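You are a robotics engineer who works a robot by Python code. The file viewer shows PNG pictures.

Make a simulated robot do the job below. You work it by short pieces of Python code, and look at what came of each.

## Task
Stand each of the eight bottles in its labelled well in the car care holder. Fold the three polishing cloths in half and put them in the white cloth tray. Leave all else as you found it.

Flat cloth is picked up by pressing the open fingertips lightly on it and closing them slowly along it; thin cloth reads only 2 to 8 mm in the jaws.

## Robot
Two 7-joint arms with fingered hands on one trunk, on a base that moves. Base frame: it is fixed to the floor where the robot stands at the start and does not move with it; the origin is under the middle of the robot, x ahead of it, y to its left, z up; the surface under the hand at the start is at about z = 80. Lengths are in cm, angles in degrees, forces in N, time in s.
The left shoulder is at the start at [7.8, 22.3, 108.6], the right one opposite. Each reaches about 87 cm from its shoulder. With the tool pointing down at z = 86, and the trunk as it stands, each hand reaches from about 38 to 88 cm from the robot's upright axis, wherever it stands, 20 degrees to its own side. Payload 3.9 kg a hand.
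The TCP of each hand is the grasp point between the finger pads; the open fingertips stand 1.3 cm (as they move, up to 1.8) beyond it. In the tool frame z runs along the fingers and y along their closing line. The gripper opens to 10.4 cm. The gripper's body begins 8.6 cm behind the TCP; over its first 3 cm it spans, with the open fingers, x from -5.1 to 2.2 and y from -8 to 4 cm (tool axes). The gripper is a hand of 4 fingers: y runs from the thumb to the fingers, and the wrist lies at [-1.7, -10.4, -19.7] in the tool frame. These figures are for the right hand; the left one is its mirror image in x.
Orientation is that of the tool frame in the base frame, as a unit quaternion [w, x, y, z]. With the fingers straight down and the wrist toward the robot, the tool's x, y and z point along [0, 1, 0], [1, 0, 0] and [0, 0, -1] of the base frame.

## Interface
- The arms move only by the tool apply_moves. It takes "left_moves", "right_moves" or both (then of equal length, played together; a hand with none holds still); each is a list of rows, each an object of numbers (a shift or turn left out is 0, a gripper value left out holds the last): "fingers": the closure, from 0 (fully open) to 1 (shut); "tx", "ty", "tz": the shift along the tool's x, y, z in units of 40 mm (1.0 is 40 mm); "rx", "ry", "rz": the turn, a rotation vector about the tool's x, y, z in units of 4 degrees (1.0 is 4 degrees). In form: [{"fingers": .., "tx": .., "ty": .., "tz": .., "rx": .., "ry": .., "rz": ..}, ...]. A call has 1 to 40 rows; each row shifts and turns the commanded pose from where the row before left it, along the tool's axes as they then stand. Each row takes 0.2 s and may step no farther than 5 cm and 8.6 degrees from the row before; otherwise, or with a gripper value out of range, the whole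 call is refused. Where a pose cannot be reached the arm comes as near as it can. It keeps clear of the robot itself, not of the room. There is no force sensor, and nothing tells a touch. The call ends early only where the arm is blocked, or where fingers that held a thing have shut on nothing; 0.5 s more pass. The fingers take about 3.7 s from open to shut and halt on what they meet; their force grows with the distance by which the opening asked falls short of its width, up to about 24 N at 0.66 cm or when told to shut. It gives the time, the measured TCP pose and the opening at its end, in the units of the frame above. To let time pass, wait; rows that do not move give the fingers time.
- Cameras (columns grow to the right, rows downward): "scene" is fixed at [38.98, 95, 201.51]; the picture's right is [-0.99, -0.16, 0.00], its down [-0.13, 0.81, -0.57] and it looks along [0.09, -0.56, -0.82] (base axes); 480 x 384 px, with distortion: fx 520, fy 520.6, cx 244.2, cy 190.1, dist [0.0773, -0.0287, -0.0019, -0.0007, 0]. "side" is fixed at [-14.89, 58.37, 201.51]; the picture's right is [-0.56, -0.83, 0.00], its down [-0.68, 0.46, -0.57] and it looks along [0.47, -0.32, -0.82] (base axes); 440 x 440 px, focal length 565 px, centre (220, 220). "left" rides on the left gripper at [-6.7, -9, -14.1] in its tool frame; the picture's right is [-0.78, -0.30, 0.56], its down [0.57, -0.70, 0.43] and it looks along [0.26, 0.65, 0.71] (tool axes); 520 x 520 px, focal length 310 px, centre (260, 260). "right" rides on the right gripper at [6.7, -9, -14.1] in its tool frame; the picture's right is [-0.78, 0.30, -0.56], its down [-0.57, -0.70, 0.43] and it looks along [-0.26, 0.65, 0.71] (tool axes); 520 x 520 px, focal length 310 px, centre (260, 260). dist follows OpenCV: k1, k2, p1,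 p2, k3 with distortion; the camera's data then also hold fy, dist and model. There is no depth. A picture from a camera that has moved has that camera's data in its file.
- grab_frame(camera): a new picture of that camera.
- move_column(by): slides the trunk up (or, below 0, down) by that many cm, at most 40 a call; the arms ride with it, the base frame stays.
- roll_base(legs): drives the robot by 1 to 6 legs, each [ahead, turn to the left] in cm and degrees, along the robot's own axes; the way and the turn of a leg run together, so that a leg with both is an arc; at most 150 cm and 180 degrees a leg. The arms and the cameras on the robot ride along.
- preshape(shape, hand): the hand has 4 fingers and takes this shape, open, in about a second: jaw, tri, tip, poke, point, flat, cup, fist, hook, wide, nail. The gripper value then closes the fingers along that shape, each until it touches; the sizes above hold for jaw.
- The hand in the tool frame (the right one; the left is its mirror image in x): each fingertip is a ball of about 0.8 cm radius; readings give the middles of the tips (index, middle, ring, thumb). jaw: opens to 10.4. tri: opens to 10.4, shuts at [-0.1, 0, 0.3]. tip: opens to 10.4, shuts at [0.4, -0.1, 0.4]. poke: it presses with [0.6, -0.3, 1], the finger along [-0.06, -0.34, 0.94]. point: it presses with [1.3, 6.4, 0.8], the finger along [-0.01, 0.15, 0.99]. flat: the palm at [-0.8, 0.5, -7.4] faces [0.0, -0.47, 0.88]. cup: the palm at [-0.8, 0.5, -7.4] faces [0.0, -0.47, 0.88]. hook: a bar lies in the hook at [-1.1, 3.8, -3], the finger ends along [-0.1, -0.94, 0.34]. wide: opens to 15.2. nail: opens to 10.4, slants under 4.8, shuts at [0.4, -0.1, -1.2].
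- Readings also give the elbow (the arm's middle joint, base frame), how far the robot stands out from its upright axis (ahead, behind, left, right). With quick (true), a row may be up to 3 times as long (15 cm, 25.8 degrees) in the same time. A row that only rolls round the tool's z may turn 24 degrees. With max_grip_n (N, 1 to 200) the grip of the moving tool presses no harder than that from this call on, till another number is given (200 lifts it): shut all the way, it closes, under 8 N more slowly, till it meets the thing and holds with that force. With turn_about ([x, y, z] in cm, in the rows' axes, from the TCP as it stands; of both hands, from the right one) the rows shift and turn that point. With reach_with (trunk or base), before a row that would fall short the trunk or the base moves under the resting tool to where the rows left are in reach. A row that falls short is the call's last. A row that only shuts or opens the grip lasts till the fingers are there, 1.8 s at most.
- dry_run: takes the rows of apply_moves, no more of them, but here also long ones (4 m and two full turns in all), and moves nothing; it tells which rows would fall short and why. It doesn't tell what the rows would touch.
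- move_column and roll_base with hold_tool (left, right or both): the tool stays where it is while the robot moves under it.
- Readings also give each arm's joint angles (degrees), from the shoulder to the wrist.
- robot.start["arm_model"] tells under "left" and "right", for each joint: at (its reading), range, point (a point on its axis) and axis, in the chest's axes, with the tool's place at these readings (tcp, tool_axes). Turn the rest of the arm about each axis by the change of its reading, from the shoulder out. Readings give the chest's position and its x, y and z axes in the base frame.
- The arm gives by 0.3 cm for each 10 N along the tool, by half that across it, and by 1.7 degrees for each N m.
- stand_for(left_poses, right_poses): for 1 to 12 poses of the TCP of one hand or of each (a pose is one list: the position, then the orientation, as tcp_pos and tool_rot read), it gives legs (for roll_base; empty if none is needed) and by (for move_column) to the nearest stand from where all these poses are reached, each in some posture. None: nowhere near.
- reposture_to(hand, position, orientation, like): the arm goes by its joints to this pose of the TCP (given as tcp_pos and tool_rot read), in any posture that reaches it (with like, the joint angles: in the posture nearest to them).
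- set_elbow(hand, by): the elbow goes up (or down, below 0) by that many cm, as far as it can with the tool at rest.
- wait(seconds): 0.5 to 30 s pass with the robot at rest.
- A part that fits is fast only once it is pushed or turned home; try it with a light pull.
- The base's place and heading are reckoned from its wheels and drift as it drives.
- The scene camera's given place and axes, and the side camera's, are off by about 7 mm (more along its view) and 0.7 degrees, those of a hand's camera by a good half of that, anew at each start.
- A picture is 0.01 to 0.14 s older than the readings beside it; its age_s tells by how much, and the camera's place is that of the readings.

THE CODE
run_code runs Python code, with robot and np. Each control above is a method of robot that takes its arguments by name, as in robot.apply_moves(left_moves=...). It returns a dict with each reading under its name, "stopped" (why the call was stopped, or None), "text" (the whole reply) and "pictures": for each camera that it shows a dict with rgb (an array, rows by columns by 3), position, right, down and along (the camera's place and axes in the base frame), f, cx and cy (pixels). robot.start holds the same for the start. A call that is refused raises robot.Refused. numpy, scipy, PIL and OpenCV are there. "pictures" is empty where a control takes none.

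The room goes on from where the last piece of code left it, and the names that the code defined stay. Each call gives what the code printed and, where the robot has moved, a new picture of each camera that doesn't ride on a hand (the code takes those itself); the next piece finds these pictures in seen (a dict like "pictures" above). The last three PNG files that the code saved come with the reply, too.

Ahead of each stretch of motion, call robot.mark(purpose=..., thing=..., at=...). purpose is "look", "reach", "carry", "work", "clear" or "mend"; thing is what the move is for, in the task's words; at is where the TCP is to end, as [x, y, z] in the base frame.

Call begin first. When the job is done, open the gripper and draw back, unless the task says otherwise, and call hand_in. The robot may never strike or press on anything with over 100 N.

Request:
begin()

```text
The code runs in /workdir/runs/start0.
t: 0.0
left_tcp_pos: [49.26, 35.47, 107.19]
left_tool_rot: [-0.001, 0.708, 0.707, 0.003]
left_gripper_width: 10.37
left_shape: jaw
left_fingertips: [[-1.21, 5.94, 0.32], [1.13, 5.93, 0.39], [3.49, 6.07, -0.05], [0.02, -6.05, 0.18]]
left_joint angles: [21.7, 72.0, 16.5, 126.9, 73.0, -101.2, 35.5]
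left_elbow: [16.3, 49.41, 102.5]
right_tcp_pos: [46.8, -4.03, 99.79]
right_tool_rot: [0.0, 0.71, 0.705, 0.003]
right_gripper_width: 10.37
right_shape: jaw
right_fingertips: [[1.23, 5.94, 0.31], [-1.05, 6.03, 0.42], [-3.56, 5.82, 0.04], [-0.04, -5.95, 0.14]]
right_joint angles: [78.8, 58.3, -49.1, 119.4, -113.5, 96.9, -107.6]
right_elbow: [32.21, -39.09, 112.71]
trunk travel left (down, up): [-53.7, 40.3]
robot x, y, heading: [0.07, 0.03, 0.0]
stands out: [57.0, 24.0, 57.0, 46.0]
chest position: [0.03, 0.02, 108.44]
chest axes: [[1.0, 0.0, -0.0002], [0.0, 1.0, -0.0001], [0.0002, 0.0001, 1.0]]
at 0 s; pictures: scene, side
```

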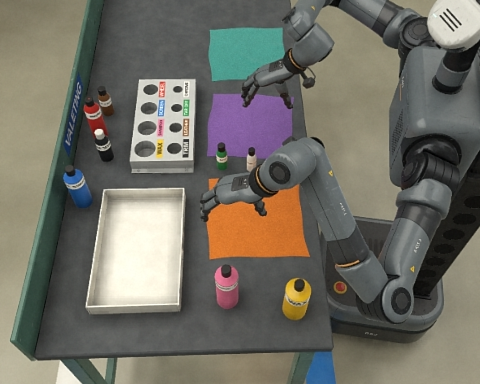

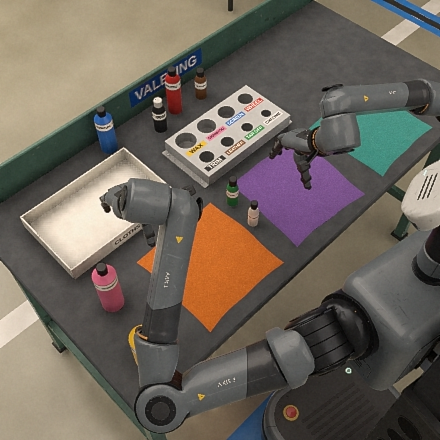

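```python
import pickle, cv2, os
from PIL import Image
print(robot.start.keys())
print(robot.start['arm_model'])
P0={}
for c in ['scene','side','left','right']:
    r=robot.grab_frame(camera=c)
    p=r['pictures'][c]; P0[c]=p
    print(c,{k:v for k,v in p.items() if k!='rgb'})
def save(p,name,sc=2,box=None):
    im=p['rgb'] if isinstance(p,dict) else p
    im=np.asarray(im).astype(np.uint8)
    if box: im=im[box[1]:box[3],box[0]:box[2]]
    im=cv2.resize(im,None,fx=sc,fy=sc,interpolation=cv2.INTER_CUBIC)
    Image.fromarray(im).save(name)
save(P0['left'],'l.png',2);save(P0['right'],'r.png',2);save(P0['scene'],'sc.png',3)
print(os.getcwd())
```

```text
dict_keys(['stopped', 'text', 't', 'left_tcp_pos', 'left_tool_rot', 'left_gripper_width', 'left_shape', 'left_fingertips', 'left_joint angles', 'left_elbow', 'right_tcp_pos', 'right_tool_rot', 'right_gripper_width', 'right_shape', 'right_fingertips', 'right_joint angles', 'right_elbow', 'trunk travel left (down, up)', 'robot x, y, heading', 'stands out', 'chest position', 'chest axes', 'pictures', 'arm_model'])
{'left': {'at': [21.67, 71.98, 16.47, 126.88, 72.99, -101.24, 35.48], 'range': [[-66.0, 170.0], [-23.0, 147.0], [-147.0, 147.0], [2.0, 144.0], [-164.0, 164.0], [-115.0, 115.0], [-172.0, 172.0]], 'point': [[6.98, 15.34, 0.01], [7.74, 22.25, 0.15], [9.59, 30.4, -2.2], [16.3, 49.37, -5.91], [23.88, 45.33, 1.45], [38.71, 37.04, 18.37], [42.04, 37.06, 14.0]], 'axis': [[0.0, -0.9553, -0.2956], [0.9293, -0.1091, 0.3529], [-0.213, -0.9389, 0.2704], [0.5528, -0.344, -0.759], [-0.5166, 0.5732, -0.636], [-0.4635, -0.8118, -0.3552], [-0.6055, -0.0025, 0.7959]], 'slides': [False, False, False, False, False, False, False], 'tcp': [49.24, 35.43, -1.24], 'tool_axes': [[0.0019, 1.0, 0.0046], [1.0, -0.0019, 0.0046], [0.0046, 0.0046,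 -1.0]]}, 'right': {'at': [78.85, 58.27, -49.09, 119.38, -113.49, 96.93, -107.56], 'range': [[-66.0, 170.0], [-23.0, 147.0], [-147.0, 147.0], [2.0, 144.0], [-164.0, 164.0], [-115.0, 115.0], [-172.0, 172.0]], 'point': [[6.98, -15.36, 0.01], [9.0, -21.83, 1.59], [15.41, -27.64, 2.07], [32.21, -39.12, 4.23], [36.91, -29.53, 7.96], [36.23, -5.75, 10.94], [39.56, -5.75, 6.56]], 'axis': [[0.0, -0.9554, 0.2954], [-0.1933, -0.2899, -0.9374], [0.7396, -0.6708, 0.0549], [-0.2762, -0.228, 0.9337], [0.172, 0.944, 0.2814], [-0.7571, 0.3095, -0.5753], [0.6049, -0.0005, -0.7963]], 'slides': [False, False, False, False, False, False, False], 'tcp': [46.76, -4.05, -8.66], 'tool_axes': [[0.0068, 1.0, 0.0045], [1.0, -0.0068, 0.0039], [0.0039, 0.0045, -1.0]]}}
scene {'position': array([ 38.98,  95.  , 201.51]), 'right': array([-0.9879, -0.1551,  0.    ]), 'down': array([-0.1273,  0.8113, -0.5706]), 'along': array([ 0.0885, -0.5637, -0.8212]), 'f': 520.0, 'cx': 244.2, 'cy': 190.1, 'fy': 520.6, 'dist': array([ 0.0773, -0.0287, -0.0019, -0.0007,  0.    ]), 'model': 'radial', 'age_s': 0.016}
side {'position': array([-14.89,  58.37, 201.51]), 'right': array([-0.5596, -0.8288,  0.    ]), 'down': array([-0.6806,  0.4595, -0.5707]), 'along': array([ 0.473 , -0.3193, -0.8212]), 'f': 564.9, 'cx': 220.0, 'cy': 220.0, 'age_s': 0.05}
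left {'position': array([ 40.18,  28.71, 121.24]), 'right': array([-0.294 , -0.7721, -0.5634]), 'down': array([-0.6979,  0.5762, -0.4254]), 'along': array([ 0.6531,  0.2681, -0.7082]), 'f': 309.8, 'cx': 260.0, 'cy': 260.0, 'age_s': 0.021}
right {'position': array([ 37.73,   2.57, 113.84]), 'right': array([ 0.2884, -0.7808,  0.5543]), 'down': array([-0.7027, -0.5658, -0.4314]), 'along': array([ 0.6504, -0.2651, -0.7117]), 'f': 309.8, 'cx': 260.0, 'cy': 260.0, 'age_s': 0.021}
/workdir/runs/start0
at 0 s; pictures: l.png, r.png, sc.png
```

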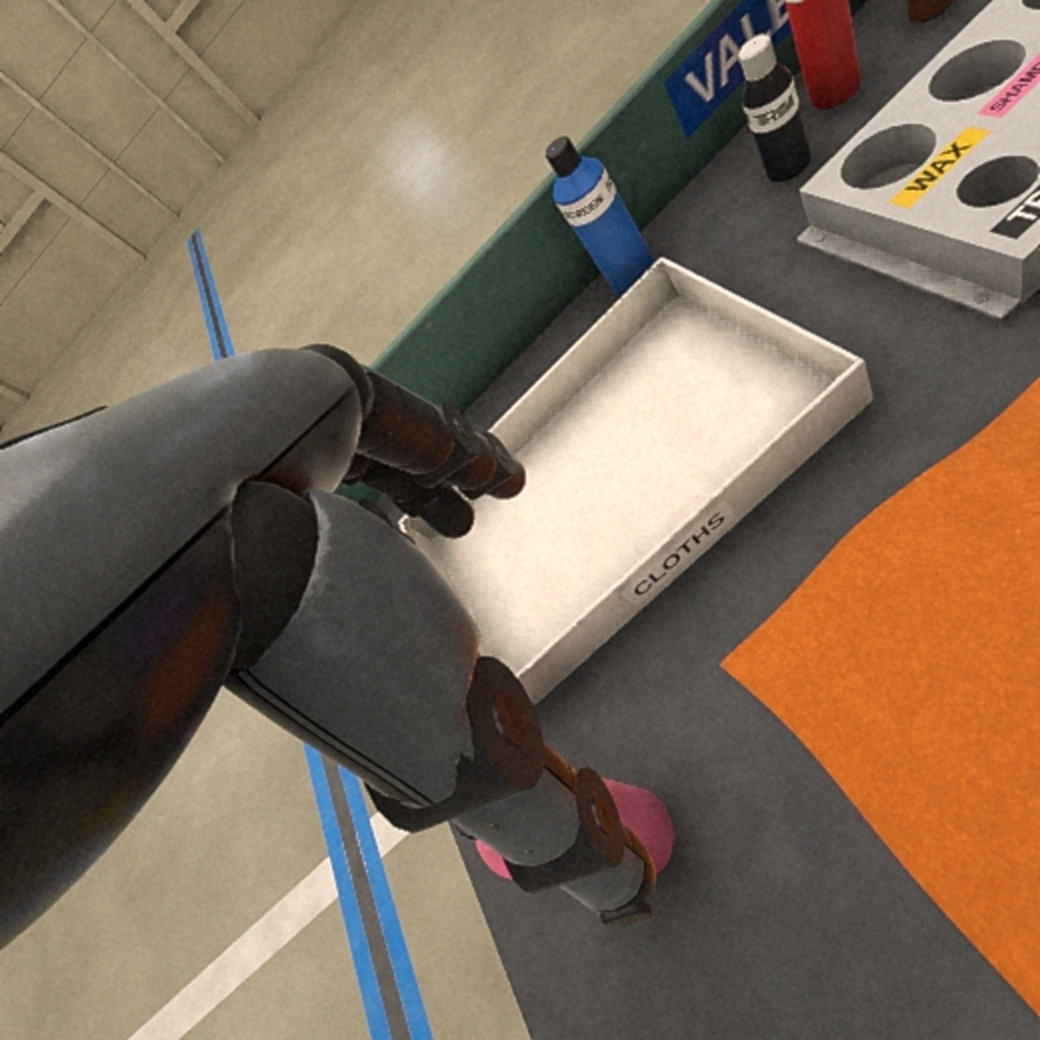

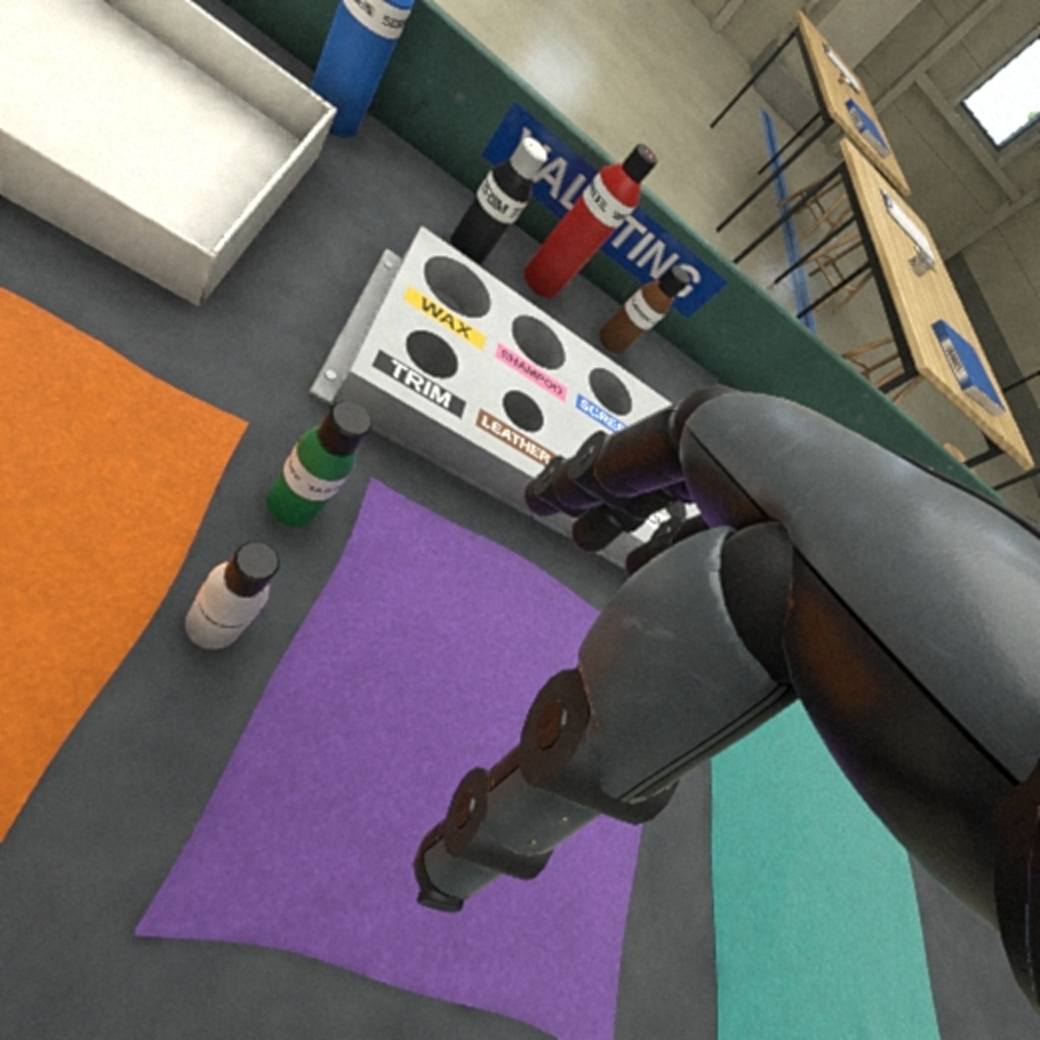

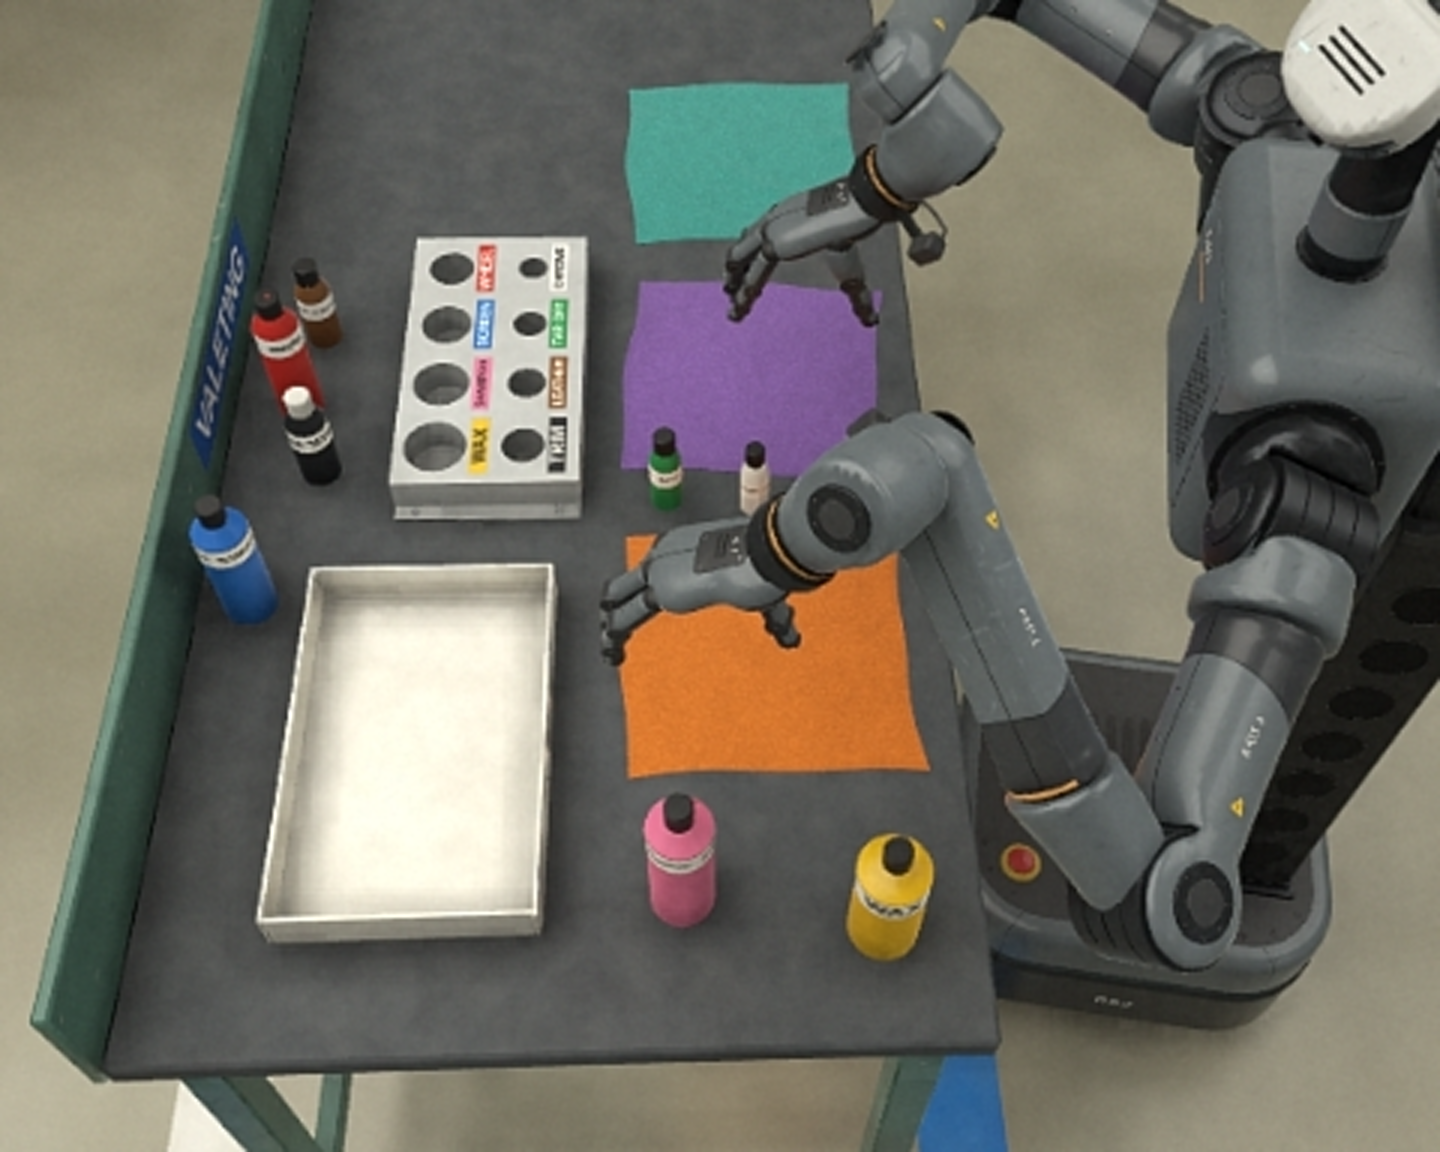

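```python
save(P0['side'],'sd.png',3)
save(P0['scene'],'a.png',8,(55,70,205,215))
save(P0['side'],'b.png',6,(85,55,305,235))
```

```text
at 0 s; pictures: sd.png, a.png, b.png
```

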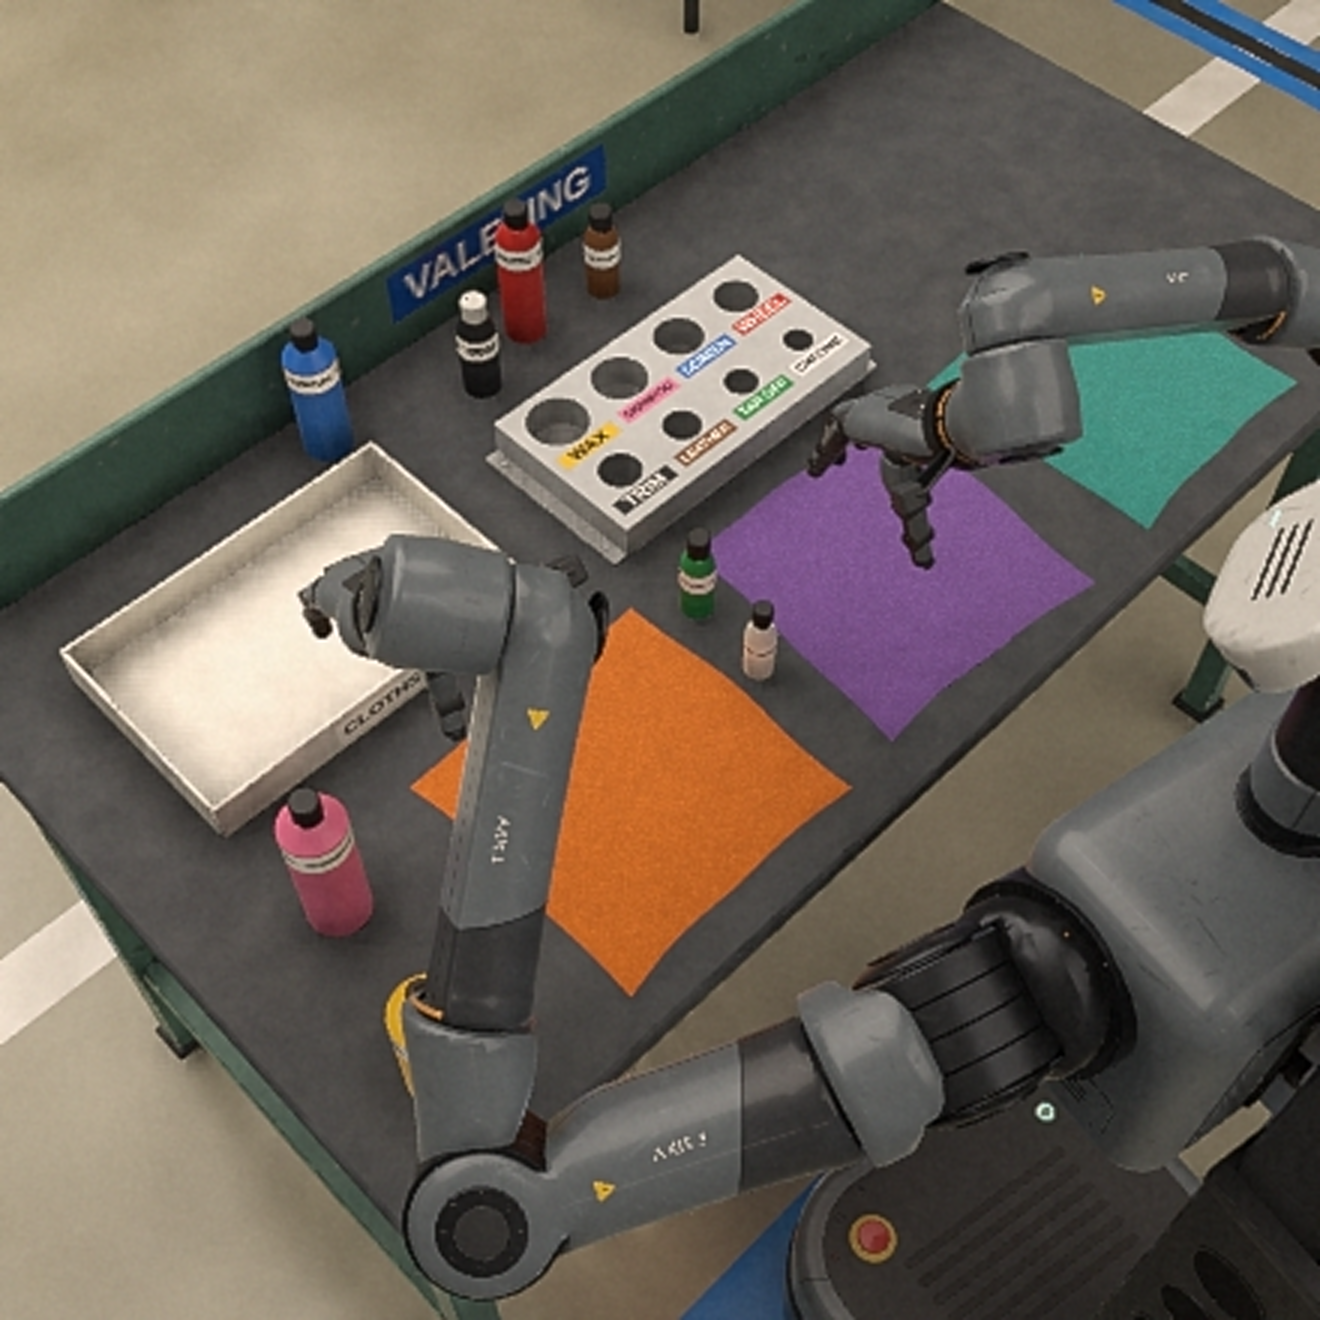

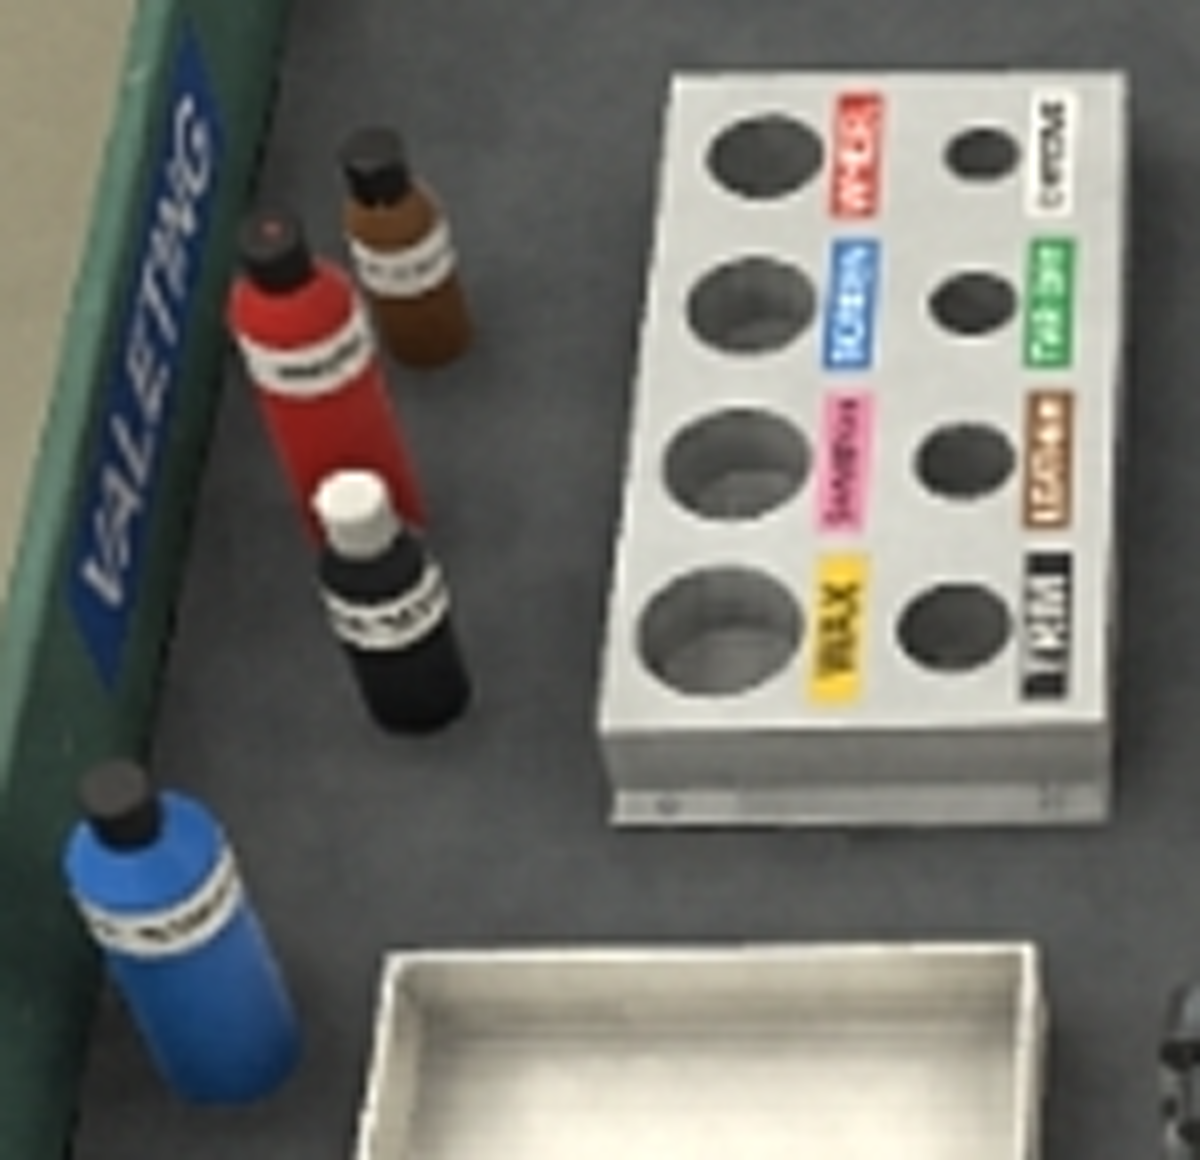

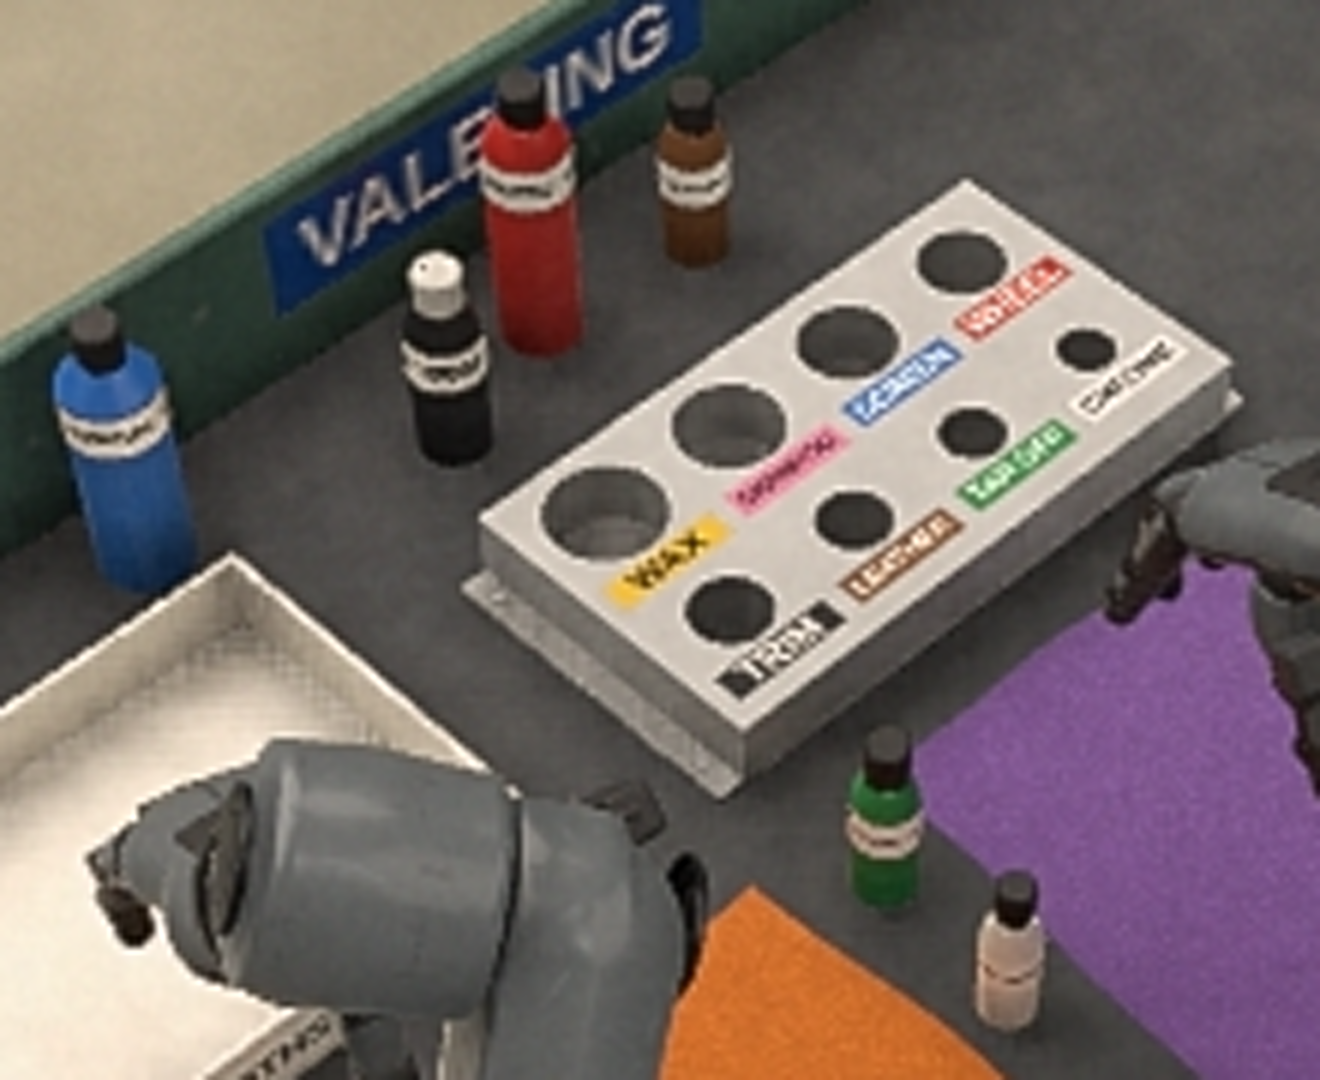

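```python
from scipy.spatial.transform import Rotation as Rot, Slerp
from scipy.optimize import least_squares
np.set_printoptions(precision=2,suppress=True,linewidth=150)
def camR(p): 
    M=np.array([p['right'],p['down'],p['along']],float)
    U,S,Vt=np.linalg.svd(M); return U@Vt
def proj(p,X):
    X=np.atleast_2d(np.asarray(X,float))
    c=(X-np.asarray(p['position']))@camR(p).T
    x=c[:,0]/c[:,2];y=c[:,1]/c[:,2]
    if 'dist' in p:
        k1,k2,p1,p2,k3=p['dist'];r2=x*x+y*y
        f=1+k1*r2+k2*r2**2+k3*r2**3
        x,y=x*f+2*p1*x*y+p2*(r2+2*x*x),y*f+p1*(r2+2*y*y)+2*p2*x*y
    return np.stack([p['f']*x+p['cx'],p.get('fy',p['f'])*y+p['cy']],1)
def ray(p,uv):
    x=(uv[0]-p['cx'])/p['f'];y=(uv[1]-p['cy'])/p.get('fy',p['f'])
    if 'dist' in p:
        k1,k2,p1,p2,k3=p['dist'];x0,y0=x,y
        for i in range(12):
            r2=x*x+y*y;f=1+k1*r2+k2*r2**2+k3*r2**3
            x,y=(x0-2*p1*x*y-p2*(r2+2*x*x))/f,(y0-p1*(r2+2*y*y)-2*p2*x*y)/f
    d=camR(p).T@np.array([x,y,1.]);return d/np.linalg.norm(d)
def onz(p,uv,z):
    d=ray(p,uv);o=np.asarray(p['position'],float);return o+d*(z-o[2])/d[2]
def tri(obs):
    A=np.zeros((3,3));b=np.zeros(3)
    for p,uv in obs:
        d=ray(p,uv);M=np.eye(3)-np.outer(d,d);A+=M;b+=M@np.asarray(p['position'])
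    X=np.linalg.solve(A,b)
    return X,[np.round(proj(p,X)[0]-uv,1).tolist() for p,uv in obs]
sc=lambda x,y:('scene',np.array([x/3,y/3]))
sa=lambda x,y:('scene',np.array([x/8+55,y/8+70]))
sd=lambda x,y:('side',np.array([x/3,y/3]))
sb=lambda x,y:('side',np.array([x/6+85,y/6+55]))
L=lambda x,y:('left',np.array([x/2,y/2]))
R=lambda x,y:('right',np.array([x/2,y/2]))
pts={
'wWAX':[sa(721,631),sb(605,514),L(888,157),R(457,287)],
'wSHA':[sa(738,464),sb(729,426),L(977,70),R(538,342)],
'wSCR':[sa(751,305),sb(848,343),R(611,391)],
'wWHE':[sa(765,157),sb(962,263)],
'wTRI':[sa(954,628),sb(730,610),L(998,181),R(432,354)],
'wLEA':[sa(965,461),sb(854,521),R(523,411)],
'wTAR':[sa(973,304),sb(972,433)],
'wCHR':[sa(982,155),sb(1086,350)],
'hFL':[sa(599,729),sb(478,517),L(800,190),R(422,226)],
'hNL':[sa(1107,721),sb(745,730),L(1024,261),R(351,371)],
'hFR':[sa(672,72),sb(967,177)],
'hNR':[sa(1127,71),sb(1234,360)],
'tFR':[sa(389,954),sb(232,551),L(661,257),R(337,108)],
'tNR':[sa(1034,942),L(864,361),R(211,258)],
'tFL':[sc(257,917),sd(60,653)],
'tNL':[sc(543,912),sd(217,813)],
'oFR':[sc(627,536),sb(752,884),R(249,424)],
'oFL':[sc(630,778),sd(411,788),L(720,664)],
'oNL':[sc(930,769),sd(631,997)],
'pFL':[sc(622,467),R(371,478)],
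'pNL':[sd(892,741),R(135,935)],
'pNR':[sc(882,291),sd(1094,581)],
'gNR':[sc(848,84),sd(1298,383)],
'cGreen':[sc(664,436),sb(888,742),R(350,418)],
'cWhite':[sc(755,450),sb(1016,884),R(257,561)],
'cBlack':[sa(351,495),sb(436,269),L(757,44),R(535,150)],
'cRed':[sa(271,233),sb(519,83),R(645,154)],
'cBrown':[sa(372,148),sb(691,92),R(682,274)],
'cBlue':[sa(113,786),sb(93,324),L(558,147)],
'cPink':[sc(679,805),sd(304,801)],
}
for k,v in pts.items():
    X,e=tri([(P0[c],uv) for c,uv in v]);print(k,X,e)
```

```text
wWAX [82.22  4.09 83.22] [[0.9, 0.8], [1.2, -3.5], [-2.0, 4.2], [-1.3, 0.1]]
wSHA [83.62 -3.92 83.27] [[1.1, 0.5], [1.4, -3.3], [-3.3, 5.5], [-1.1, -0.4]]
wSCR [ 85.46 -12.01  82.72] [[0.7, 1.3], [1.0, -2.9], [-2.6, 0.1]]
wWHE [ 86.95 -19.83  82.46] [[0.7, 2.0], [0.5, -2.1]]
wTRI [73.86  2.5  83.1 ] [[1.2, 0.8], [1.3, -3.2], [-4.2, 4.4], [-0.8, 0.5]]
wLEA [75.53 -5.49 82.66] [[0.6, 1.6], [0.9, -2.8], [-2.1, 0.4]]
wTAR [ 76.99 -13.33  82.54] [[0.7, 2.0], [0.6, -2.2]]
wCHR [ 78.48 -21.31  82.49] [[0.7, 2.0], [0.6, -2.1]]
hFL [85.37  9.28 83.41] [[0.6, 0.7], [0.9, -3.7], [-0.4, 3.5], [-2.0, -0.0]]
hNL [67.45  5.97 83.09] [[1.1, 1.2], [1.1, -3.0], [-3.8, 2.3], [-1.0, 1.2]]
hFR [ 91.67 -23.49  82.82] [[0.8, 2.0], [0.5, -2.2]]
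hNR [ 73.76 -26.85  82.56] [[0.6, 1.8], [0.6, -2.0]]
tFR [89.62 20.2  83.92] [[0.2, 0.7], [0.5, -3.8], [1.2, 2.4], [-3.1, -0.2]]
tNR [67.92 16.05 83.68] [[0.8, 0.5], [-1.2, -0.6], [1.5, 0.3]]
tFL [83.   53.68 83.59] [[1.5, 3.7], [1.2, -3.4]]
tNL [61.12 49.59 83.38] [[1.0, 2.5], [1.0, -2.5]]
oFR [62.61  9.04 78.86] [[0.8, 1.9], [0.5, -2.3], [-0.4, 0.4]]
oFL [56.98 34.98 79.39] [[1.7, 2.6], [-0.0, -2.7], [1.1, -1.0]]
oNL [31.36 29.58 78.41] [[1.3, 2.6], [1.1, -3.1]]
pFL [64.74  0.73 79.27] [[0.7, 0.9], [2.3, -1.0]]
pNL [37.87 -1.49 78.2 ] [[0.8, 0.0], [-0.6, -2.3]]
pNR [ 41.59 -28.02  78.31] [[0.6, 1.8], [0.7, -2.1]]
gNR [ 49.33 -62.95  77.32] [[0.5, 1.7], [0.7, -2.0]]
cGreen [59.56  3.93 88.53] [[0.7, 1.8], [0.5, -2.2], [-0.5, 0.5]]
cWhite [50.96  3.3  87.28] [[1.0, 1.9], [0.5, -1.9], [1.3, -0.7]]
cBlack [93.75  5.75 90.81] [[0.9, -0.1], [1.3, -3.9], [-0.9, 6.4], [-2.1, -1.1]]
cRed [98.09 -1.73 94.92] [[0.6, 1.0], [1.2, -2.9], [-3.4, 0.0]]
cBrown [ 98.85 -11.75  89.27] [[0.9, 0.9], [1.3, -3.3], [-3.9, -0.1]]
cBlue [94.8  22.62 95.46] [[1.6, 0.7], [0.2, -3.8], [-0.3, 4.9]]
cPink [50.6  44.8  95.85] [[1.3, 2.9], [1.1, -3.1]]
at 0 s; pictures: none, as the robot has not moved
```

```python
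def adj(p,dv):
    q=dict(p);Rm=camR(p)@Rot.from_rotvec(np.radians(dv[3:6])).as_matrix().T
    q['position']=np.asarray(p['position'])+dv[:3];q['right'],q['down'],q['along']=Rm;return q
cams=['scene','side','left','right']
names=list(pts)
X0=np.array([tri([(P0[c],uv) for c,uv in pts[k]])[0] for k in names])
groups={'table':['oFR','oFL','oNL','pFL','pNL','pNR','gNR'],'hold':[k for k in names if k[0] in 'wh'],'tray':[k for k in names if k[0]=='t']}
def res(x,show=False):
    C={c:adj(P0[c],x[6*i:6*i+6]) for i,c in enumerate(cams)}
    X=x[27:].reshape(-1,3);r=[]
    for k,Xk in zip(names,X):
        e=[proj(C[c],Xk)[0]-uv for c,uv in pts[k]]
        if show: print(k,Xk,np.round(e,1).tolist())
        r+=list(np.ravel(e)/0.5)
    for i,c in enumerate(cams):
        s=(0.6,0.5) if i<2 else (0.35,0.35)
        r+=list(x[6*i:6*i+3]/s[0])+list(x[6*i+3:6*i+6]/s[1])
    for j,g in enumerate(groups.values()):
        r+=[(X[names.index(k),2]-x[24+j])/0.05 for k in g]
    return np.array(r)
x0=np.r_[np.zeros(24),80,84,85,X0.ravel()]
s=least_squares(res,x0,loss='soft_l1')
res(s.x,True);print(s.x[:24].reshape(4,6),s.x[24:27])
C0={c:adj(P0[c],s.x[6*i:6*i+6]) for i,c in enumerate(cams)}
```

```text
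wWAX [80.85  4.33 84.16] [[0.1, 0.1], [0.1, 0.0], [-0.0, -0.1], [0.0, -0.1]]
wSHA [82.26 -3.55 84.17] [[-0.0, 0.1], [-0.0, 0.2], [0.0, 0.1], [0.2, -0.1]]
wSCR [ 83.7  -11.46  84.16] [[0.2, 0.1], [-0.1, -0.1], [0.1, -0.0]]
wWHE [ 85.11 -19.32  84.16] [[0.2, -0.1], [-0.1, -0.1]]
wTRI [72.55  2.82 84.17] [[0.2, -0.2], [0.1, 0.0], [-0.2, 0.2], [0.2, 0.1]]
wLEA [73.91 -5.01 84.16] [[0.2, 0.0], [0.0, -0.1], [0.0, -0.1]]
wTAR [ 75.37 -12.87  84.17] [[0.1, -0.0], [-0.1, -0.0]]
wCHR [ 76.74 -20.73  84.17] [[0.1, 0.0], [-0.0, -0.1]]
hFL [84.12  9.38 84.18] [[-0.4, 0.1], [-0.2, -0.1], [0.2, -0.1], [-0.3, 0.2]]
hNL [66.32  6.26 84.16] [[-0.2, 0.0], [-0.1, 0.0], [0.0, -0.5], [-0.5, 0.2]]
hFR [ 89.96 -23.25  84.17] [[-0.1, 0.1], [0.1, -0.0]]
hNR [ 72.06 -26.22  84.17] [[-0.1, 0.0], [0.1, 0.1]]
tFR [88.43 20.1  84.54] [[-0.5, -0.1], [-0.4, 0.1], [0.3, -0.4], [-1.0, 0.3]]
tNR [66.67 16.24 84.51] [[0.3, -0.2], [0.0, 0.1], [0.1, -0.2]]
tFL [82.32 53.19 84.53] [[0.1, 0.8], [0.2, -0.8]]
tNL [60.39 49.35 84.53] [[-0.1, -0.4], [-0.1, 0.4]]
oFR [61.43  9.16 80.16] [[-0.1, -0.1], [0.1, 0.3], [0.0, -0.1]]
oFL [56.36 34.63 80.16] [[-0.0, -0.1], [-0.1, -0.1], [0.0, 0.1]]
oNL [30.59 29.94 80.16] [[0.1, 0.1], [-0.0, -0.1]]
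pFL [63.39  1.27 80.17] [[-0.1, 0.8], [0.1, 0.1]]
pNL [37.33 -1.21 80.16] [[0.2, -0.2], [-0.1, -0.0]]
pNR [ 40.21 -26.92  80.16] [[-0.3, 0.1], [0.2, 0.1]]
gNR [ 47.23 -60.41  80.16] [[0.4, -0.0], [-0.2, -0.2]]
cGreen [58.31  4.2  89.83] [[-0.0, -0.1], [-0.1, 0.4], [0.1, -0.0]]
cWhite [49.85  3.62 88.68] [[-0.1, -0.2], [0.0, 0.4], [0.0, -0.0]]
cBlack [92.44  5.81 91.39] [[0.0, -0.4], [0.2, 0.0], [-0.1, 0.4], [0.2, -0.1]]
cRed [96.57 -1.59 95.77] [[-0.1, 0.2], [0.0, 0.4], [0.3, -0.0]]
cBrown [ 97.16 -11.43  90.38] [[0.1, -0.1], [0.1, -0.3], [-0.2, -0.0]]
cBlue [94.17 22.08 95.43] [[0.0, -0.0], [-0.0, -0.0], [0.0, 0.0]]
cPink [49.91 44.66 96.88] [[0.1, 0.2], [0.1, -0.1]]
[[-0.16  0.17  0.46  0.06  0.21 -0.52]
 [ 0.07 -0.18 -0.16 -0.05 -0.23 -0.45]
 [ 0.4  -0.31 -0.51 -0.1   0.53  0.16]
 [-0.32  0.32  0.27 -0.16  0.21  0.26]] [80.16 84.17 84.53]
at 0 s; pictures: none, as the robot has not moved
```

```python
def rect(p,z,xr,yr,s=20):
    # top view: up = +x, left = +y
    xs=np.arange(xr[1],xr[0],-1/s)-0.5/s;ys=np.arange(yr[1],yr[0],-1/s)-0.5/s
    Y,X=np.meshgrid(ys,xs)
    P=np.stack([X.ravel(),Y.ravel(),np.full(X.size,z)],1)
    uv=proj(p,P)-0.5
    beh=((P-p['position'])@np.asarray(p['along']))<1
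    uv[beh]=-100
    im=cv2.remap(np.asarray(p['rgb']).astype(np.uint8),uv[:,0].reshape(X.shape).astype(np.float32),uv[:,1].reshape(X.shape).astype(np.float32),cv2.INTER_CUBIC)
    return im
def grid(im,xr,yr,s,step=5,col=(255,255,0)):
    im=im.copy();ov=im.copy()
    for x in np.arange(np.ceil(xr[0]/step)*step,xr[1],step):
        r=int((xr[1]-x)*s);cv2.line(ov,(0,r),(im.shape[1],r),col,1)
    for y in np.arange(np.ceil(yr[0]/step)*step,yr[1],step):
        c=int((yr[1]-y)*s);cv2.line(ov,(c,0),(c,im.shape[0]),col,1)
    im=cv2.addWeighted(im,0.65,ov,0.35,0)
    for x in np.arange(np.ceil(xr[0]/step)*step,xr[1],step):
        cv2.putText(im,'%g'%x,(2,int((xr[1]-x)*s)-2),0,0.45,col,1)
    for y in np.arange(np.ceil(yr[0]/step)*step,yr[1],step):
        cv2.putText(im,'%g'%y,(int((yr[1]-y)*s)+2,12),0,0.45,col,1)
    return im
xr,yr=(20,115),(-70,70)
Image.fromarray(grid(rect(C0['scene'],80.15,xr,yr,10),xr,yr,10,10)).save('a.png')
Image.fromarray(grid(rect(C0['side'],80.15,xr,yr,10),xr,yr,10,10)).save('b.png')
W={k[1:]:s.x[27:].reshape(-1,3)[names.index(k)] for k in names if k[0]=='w'}
PT={k:s.x[27:].reshape(-1,3)[names.index(k)] for k in names}
from scipy.ndimage import map_coordinates
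def fitwell(p,c,z=84.17,rmax=3.6):
    g=np.asarray(p['rgb']).astype(float).mean(2)
    out=[]
    rs=np.arange(0.8,rmax,0.02)
    for a in np.radians(np.arange(0,360,10)):
        Pn=np.stack([c[0]+rs*np.cos(a),c[1]+rs*np.sin(a),np.full(len(rs),z)],1)
        uv=proj(p,Pn)-0.5
        if uv.min()<1 or uv[:,0].max()>g.shape[1]-2 or uv[:,1].max()>g.shape[0]-2: continue
        v=map_coordinates(g,[uv[:,1],uv[:,0]],order=3)
        d=np.gradient(v);i=np.argmax(d);out.append(Pn[i,:2])
    out=np.array(out)
    if len(out)<12: return None
    f=least_squares(lambda x:np.linalg.norm(out-x[:2],axis=1)-x[2],[c[0],c[1],2],loss='cauchy',f_scale=0.05)
    return f.x,np.median(np.abs(f.fun))
for k,c in W.items():
    print(k,[(cn,)+tuple(np.round(v,2) for v in (fitwell(C0[cn],c) or ())) for cn in cams])
```

```text
WAX [('scene', array([80.91,  4.31,  3.03]), np.float64(0.02)), ('side', array([80.88,  4.3 ,  3.01]), np.float64(0.03)), ('left', array([80.97,  4.35,  3.02]), np.float64(0.01)), ('right', array([80.96,  4.27,  3.  ]), np.float64(0.02))]
SHA [('scene', array([82.31, -3.57,  2.77]), np.float64(0.02)), ('side', array([82.29, -3.6 ,  2.77]), np.float64(0.02)), ('left', array([82.33, -3.47,  2.77]), np.float64(0.01)), ('right', array([82.27, -3.62,  2.74]), np.float64(0.03))]
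SCR [('scene', array([ 83.73, -11.45,   2.51]), np.float64(0.03)), ('side', array([ 83.71, -11.46,   2.5 ]), np.float64(0.02)), ('left',), ('right', array([ 83.58, -11.45,   2.49]), np.float64(0.02))]
WHE [('scene', array([ 85.11, -19.3 ,   2.28]), np.float64(0.03)), ('side', array([ 85.07, -19.32,   2.24]), np.float64(0.03)), ('left',), ('right', array([ 85.75, -18.24,   1.79]), np.float64(0.27))]
TRI [('scene', array([72.58,  2.87,  2.08]), np.float64(0.02)), ('side', array([72.54,  2.83,  2.06]), np.float64(0.03)), ('left', array([72.58,  2.85,  2.08]), np.float64(0.01)), ('right', array([72.57,  2.8 ,  2.06]), np.float64(0.01))]
LEA [('scene', array([73.95, -5.02,  1.88]), np.float64(0.02)), ('side', array([73.9 , -5.03,  1.85]), np.float64(0.02)), ('left',), ('right', array([73.9 , -5.06,  1.86]), np.float64(0.02))]
TAR [('scene', array([ 75.37, -12.88,   1.66]), np.float64(0.02)), ('side', array([ 75.31, -12.89,   1.66]), np.float64(0.02)), ('left',), ('right', array([ 75.28, -13.36,   2.68]), np.float64(0.32))]
CHR [('scene', array([ 76.74, -20.75,   1.47]), np.float64(0.02)), ('side', array([ 76.68, -20.73,   1.45]), np.float64(0.02)), ('left',), ('right', array([ 76.78, -20.47,   1.58]), np.float64(0.34))]
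at 0 s; pictures: a.png, b.png
```

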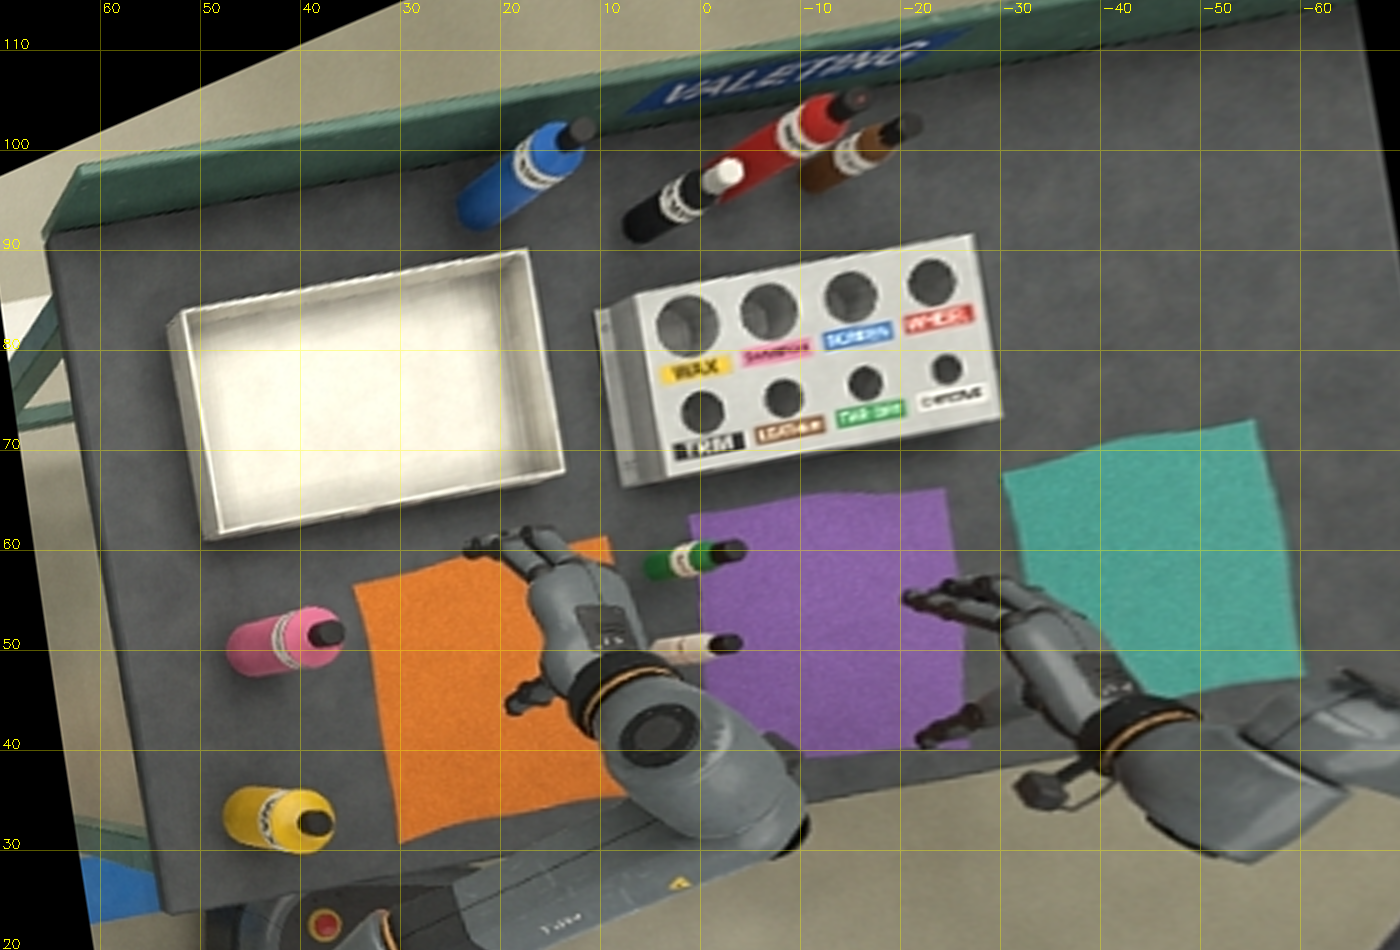

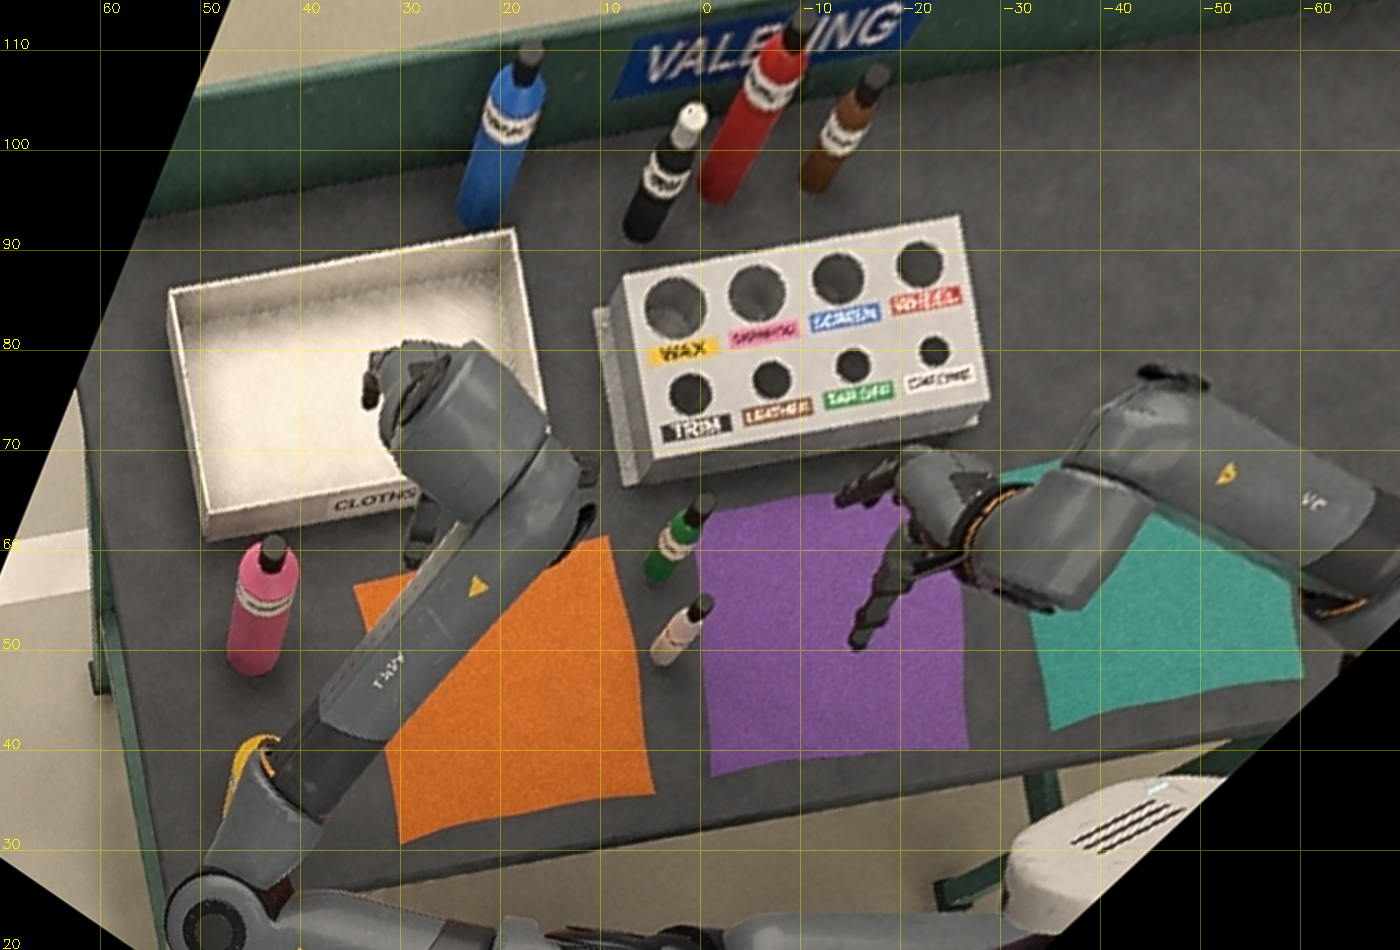

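```python
import time
ZT=80.15;ZH=84.17
WELL={'WAX':(80.91,4.31,3.02),'SHA':(82.30,-3.57,2.77),'SCR':(83.70,-11.45,2.51),'WHE':(85.09,-19.32,2.26),'TRI':(72.55,2.84,2.07),'LEA':(73.93,-5.03,1.87),'TAR':(75.33,-12.89,1.66),'CHR':(76.72,-20.75,1.46)}
B={'TAR':PT['cGreen'],'CHR':PT['cWhite'],'TRI':PT['cBlack'],'WHE':PT['cRed'],'LEA':PT['cBrown'],'SCR':PT['cBlue'],'SHA':PT['cPink']}
print(onz(C0['scene'],np.array([898/3,848/3]),93.5),onz(C0['scene'],np.array([898/3,848/3]),94.5),onz(C0['scene'],np.array([898/3,848/3]),92.5))
B['WAX']=onz(C0['scene'],np.array([898/3,848/3]),93.0)
def vrect(p,c,z0=76,z1=100,hw=4,s=30):
    d=np.asarray(c[:2])-p['position'][:2];d/=np.linalg.norm(d);rt=np.array([d[1],-d[0]])
    a=np.arange(-hw,hw,1/s)+0.5/s;z=np.arange(z1,z0,-1/s)-0.5/s
    A,Z=np.meshgrid(a,z)
    P=np.stack([c[0]+A.ravel()*rt[0],c[1]+A.ravel()*rt[1],Z.ravel()],1);uv=proj(p,P)-0.5
    im=cv2.remap(np.asarray(p['rgb']).astype(np.uint8),uv[:,0].reshape(A.shape).astype(np.float32),uv[:,1].reshape(A.shape).astype(np.float32),cv2.INTER_CUBIC)
    im=(255*(im/255.)**0.7).astype(np.uint8)
    ov=im.copy()
    for k in range(-3,4): cv2.line(ov,(int((k+hw)*s),0),(int((k+hw)*s),im.shape[0]),(0,255,255) if k else (255,0,0),1)
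    for zz in range(int(z0)+1,int(z1)):
        cv2.line(ov,(0,int((z1-zz)*s)),(im.shape[1] if zz%5==0 else 20,int((z1-zz)*s)),(0,255,255),1)
    im=cv2.addWeighted(im,0.6,ov,0.4,0)
    for zz in range(int(z0)+1,int(z1)):
        if zz%5==0: cv2.putText(im,str(zz),(0,int((z1-zz)*s)),0,0.5,(255,255,0),1)
    return im
Image.fromarray(np.hstack([vrect(C0['right'],B[k]) for k in ['CHR','TAR','LEA','TRI','WHE']]+[vrect(C0['left'],B['SCR'])])).save('a.png')
Image.fromarray(np.hstack([vrect(C0['side'],B[k]) for k in ['CHR','TAR','LEA','TRI','WHE','SCR','SHA']])).save('b.png')
Image.fromarray(np.hstack([vrect(C0['scene'],B[k],70,106) for k in ['LEA','TRI','WHE','SCR','SHA','WAX']]+[vrect(C0['side'],B['WAX'],70,106)])).save('c.png')
```

```text
[33.42 44.06 93.5 ] [33.47 44.53 94.5 ] [33.37 43.59 92.5 ]
at 0 s; pictures: a.png, b.png, c.png
```

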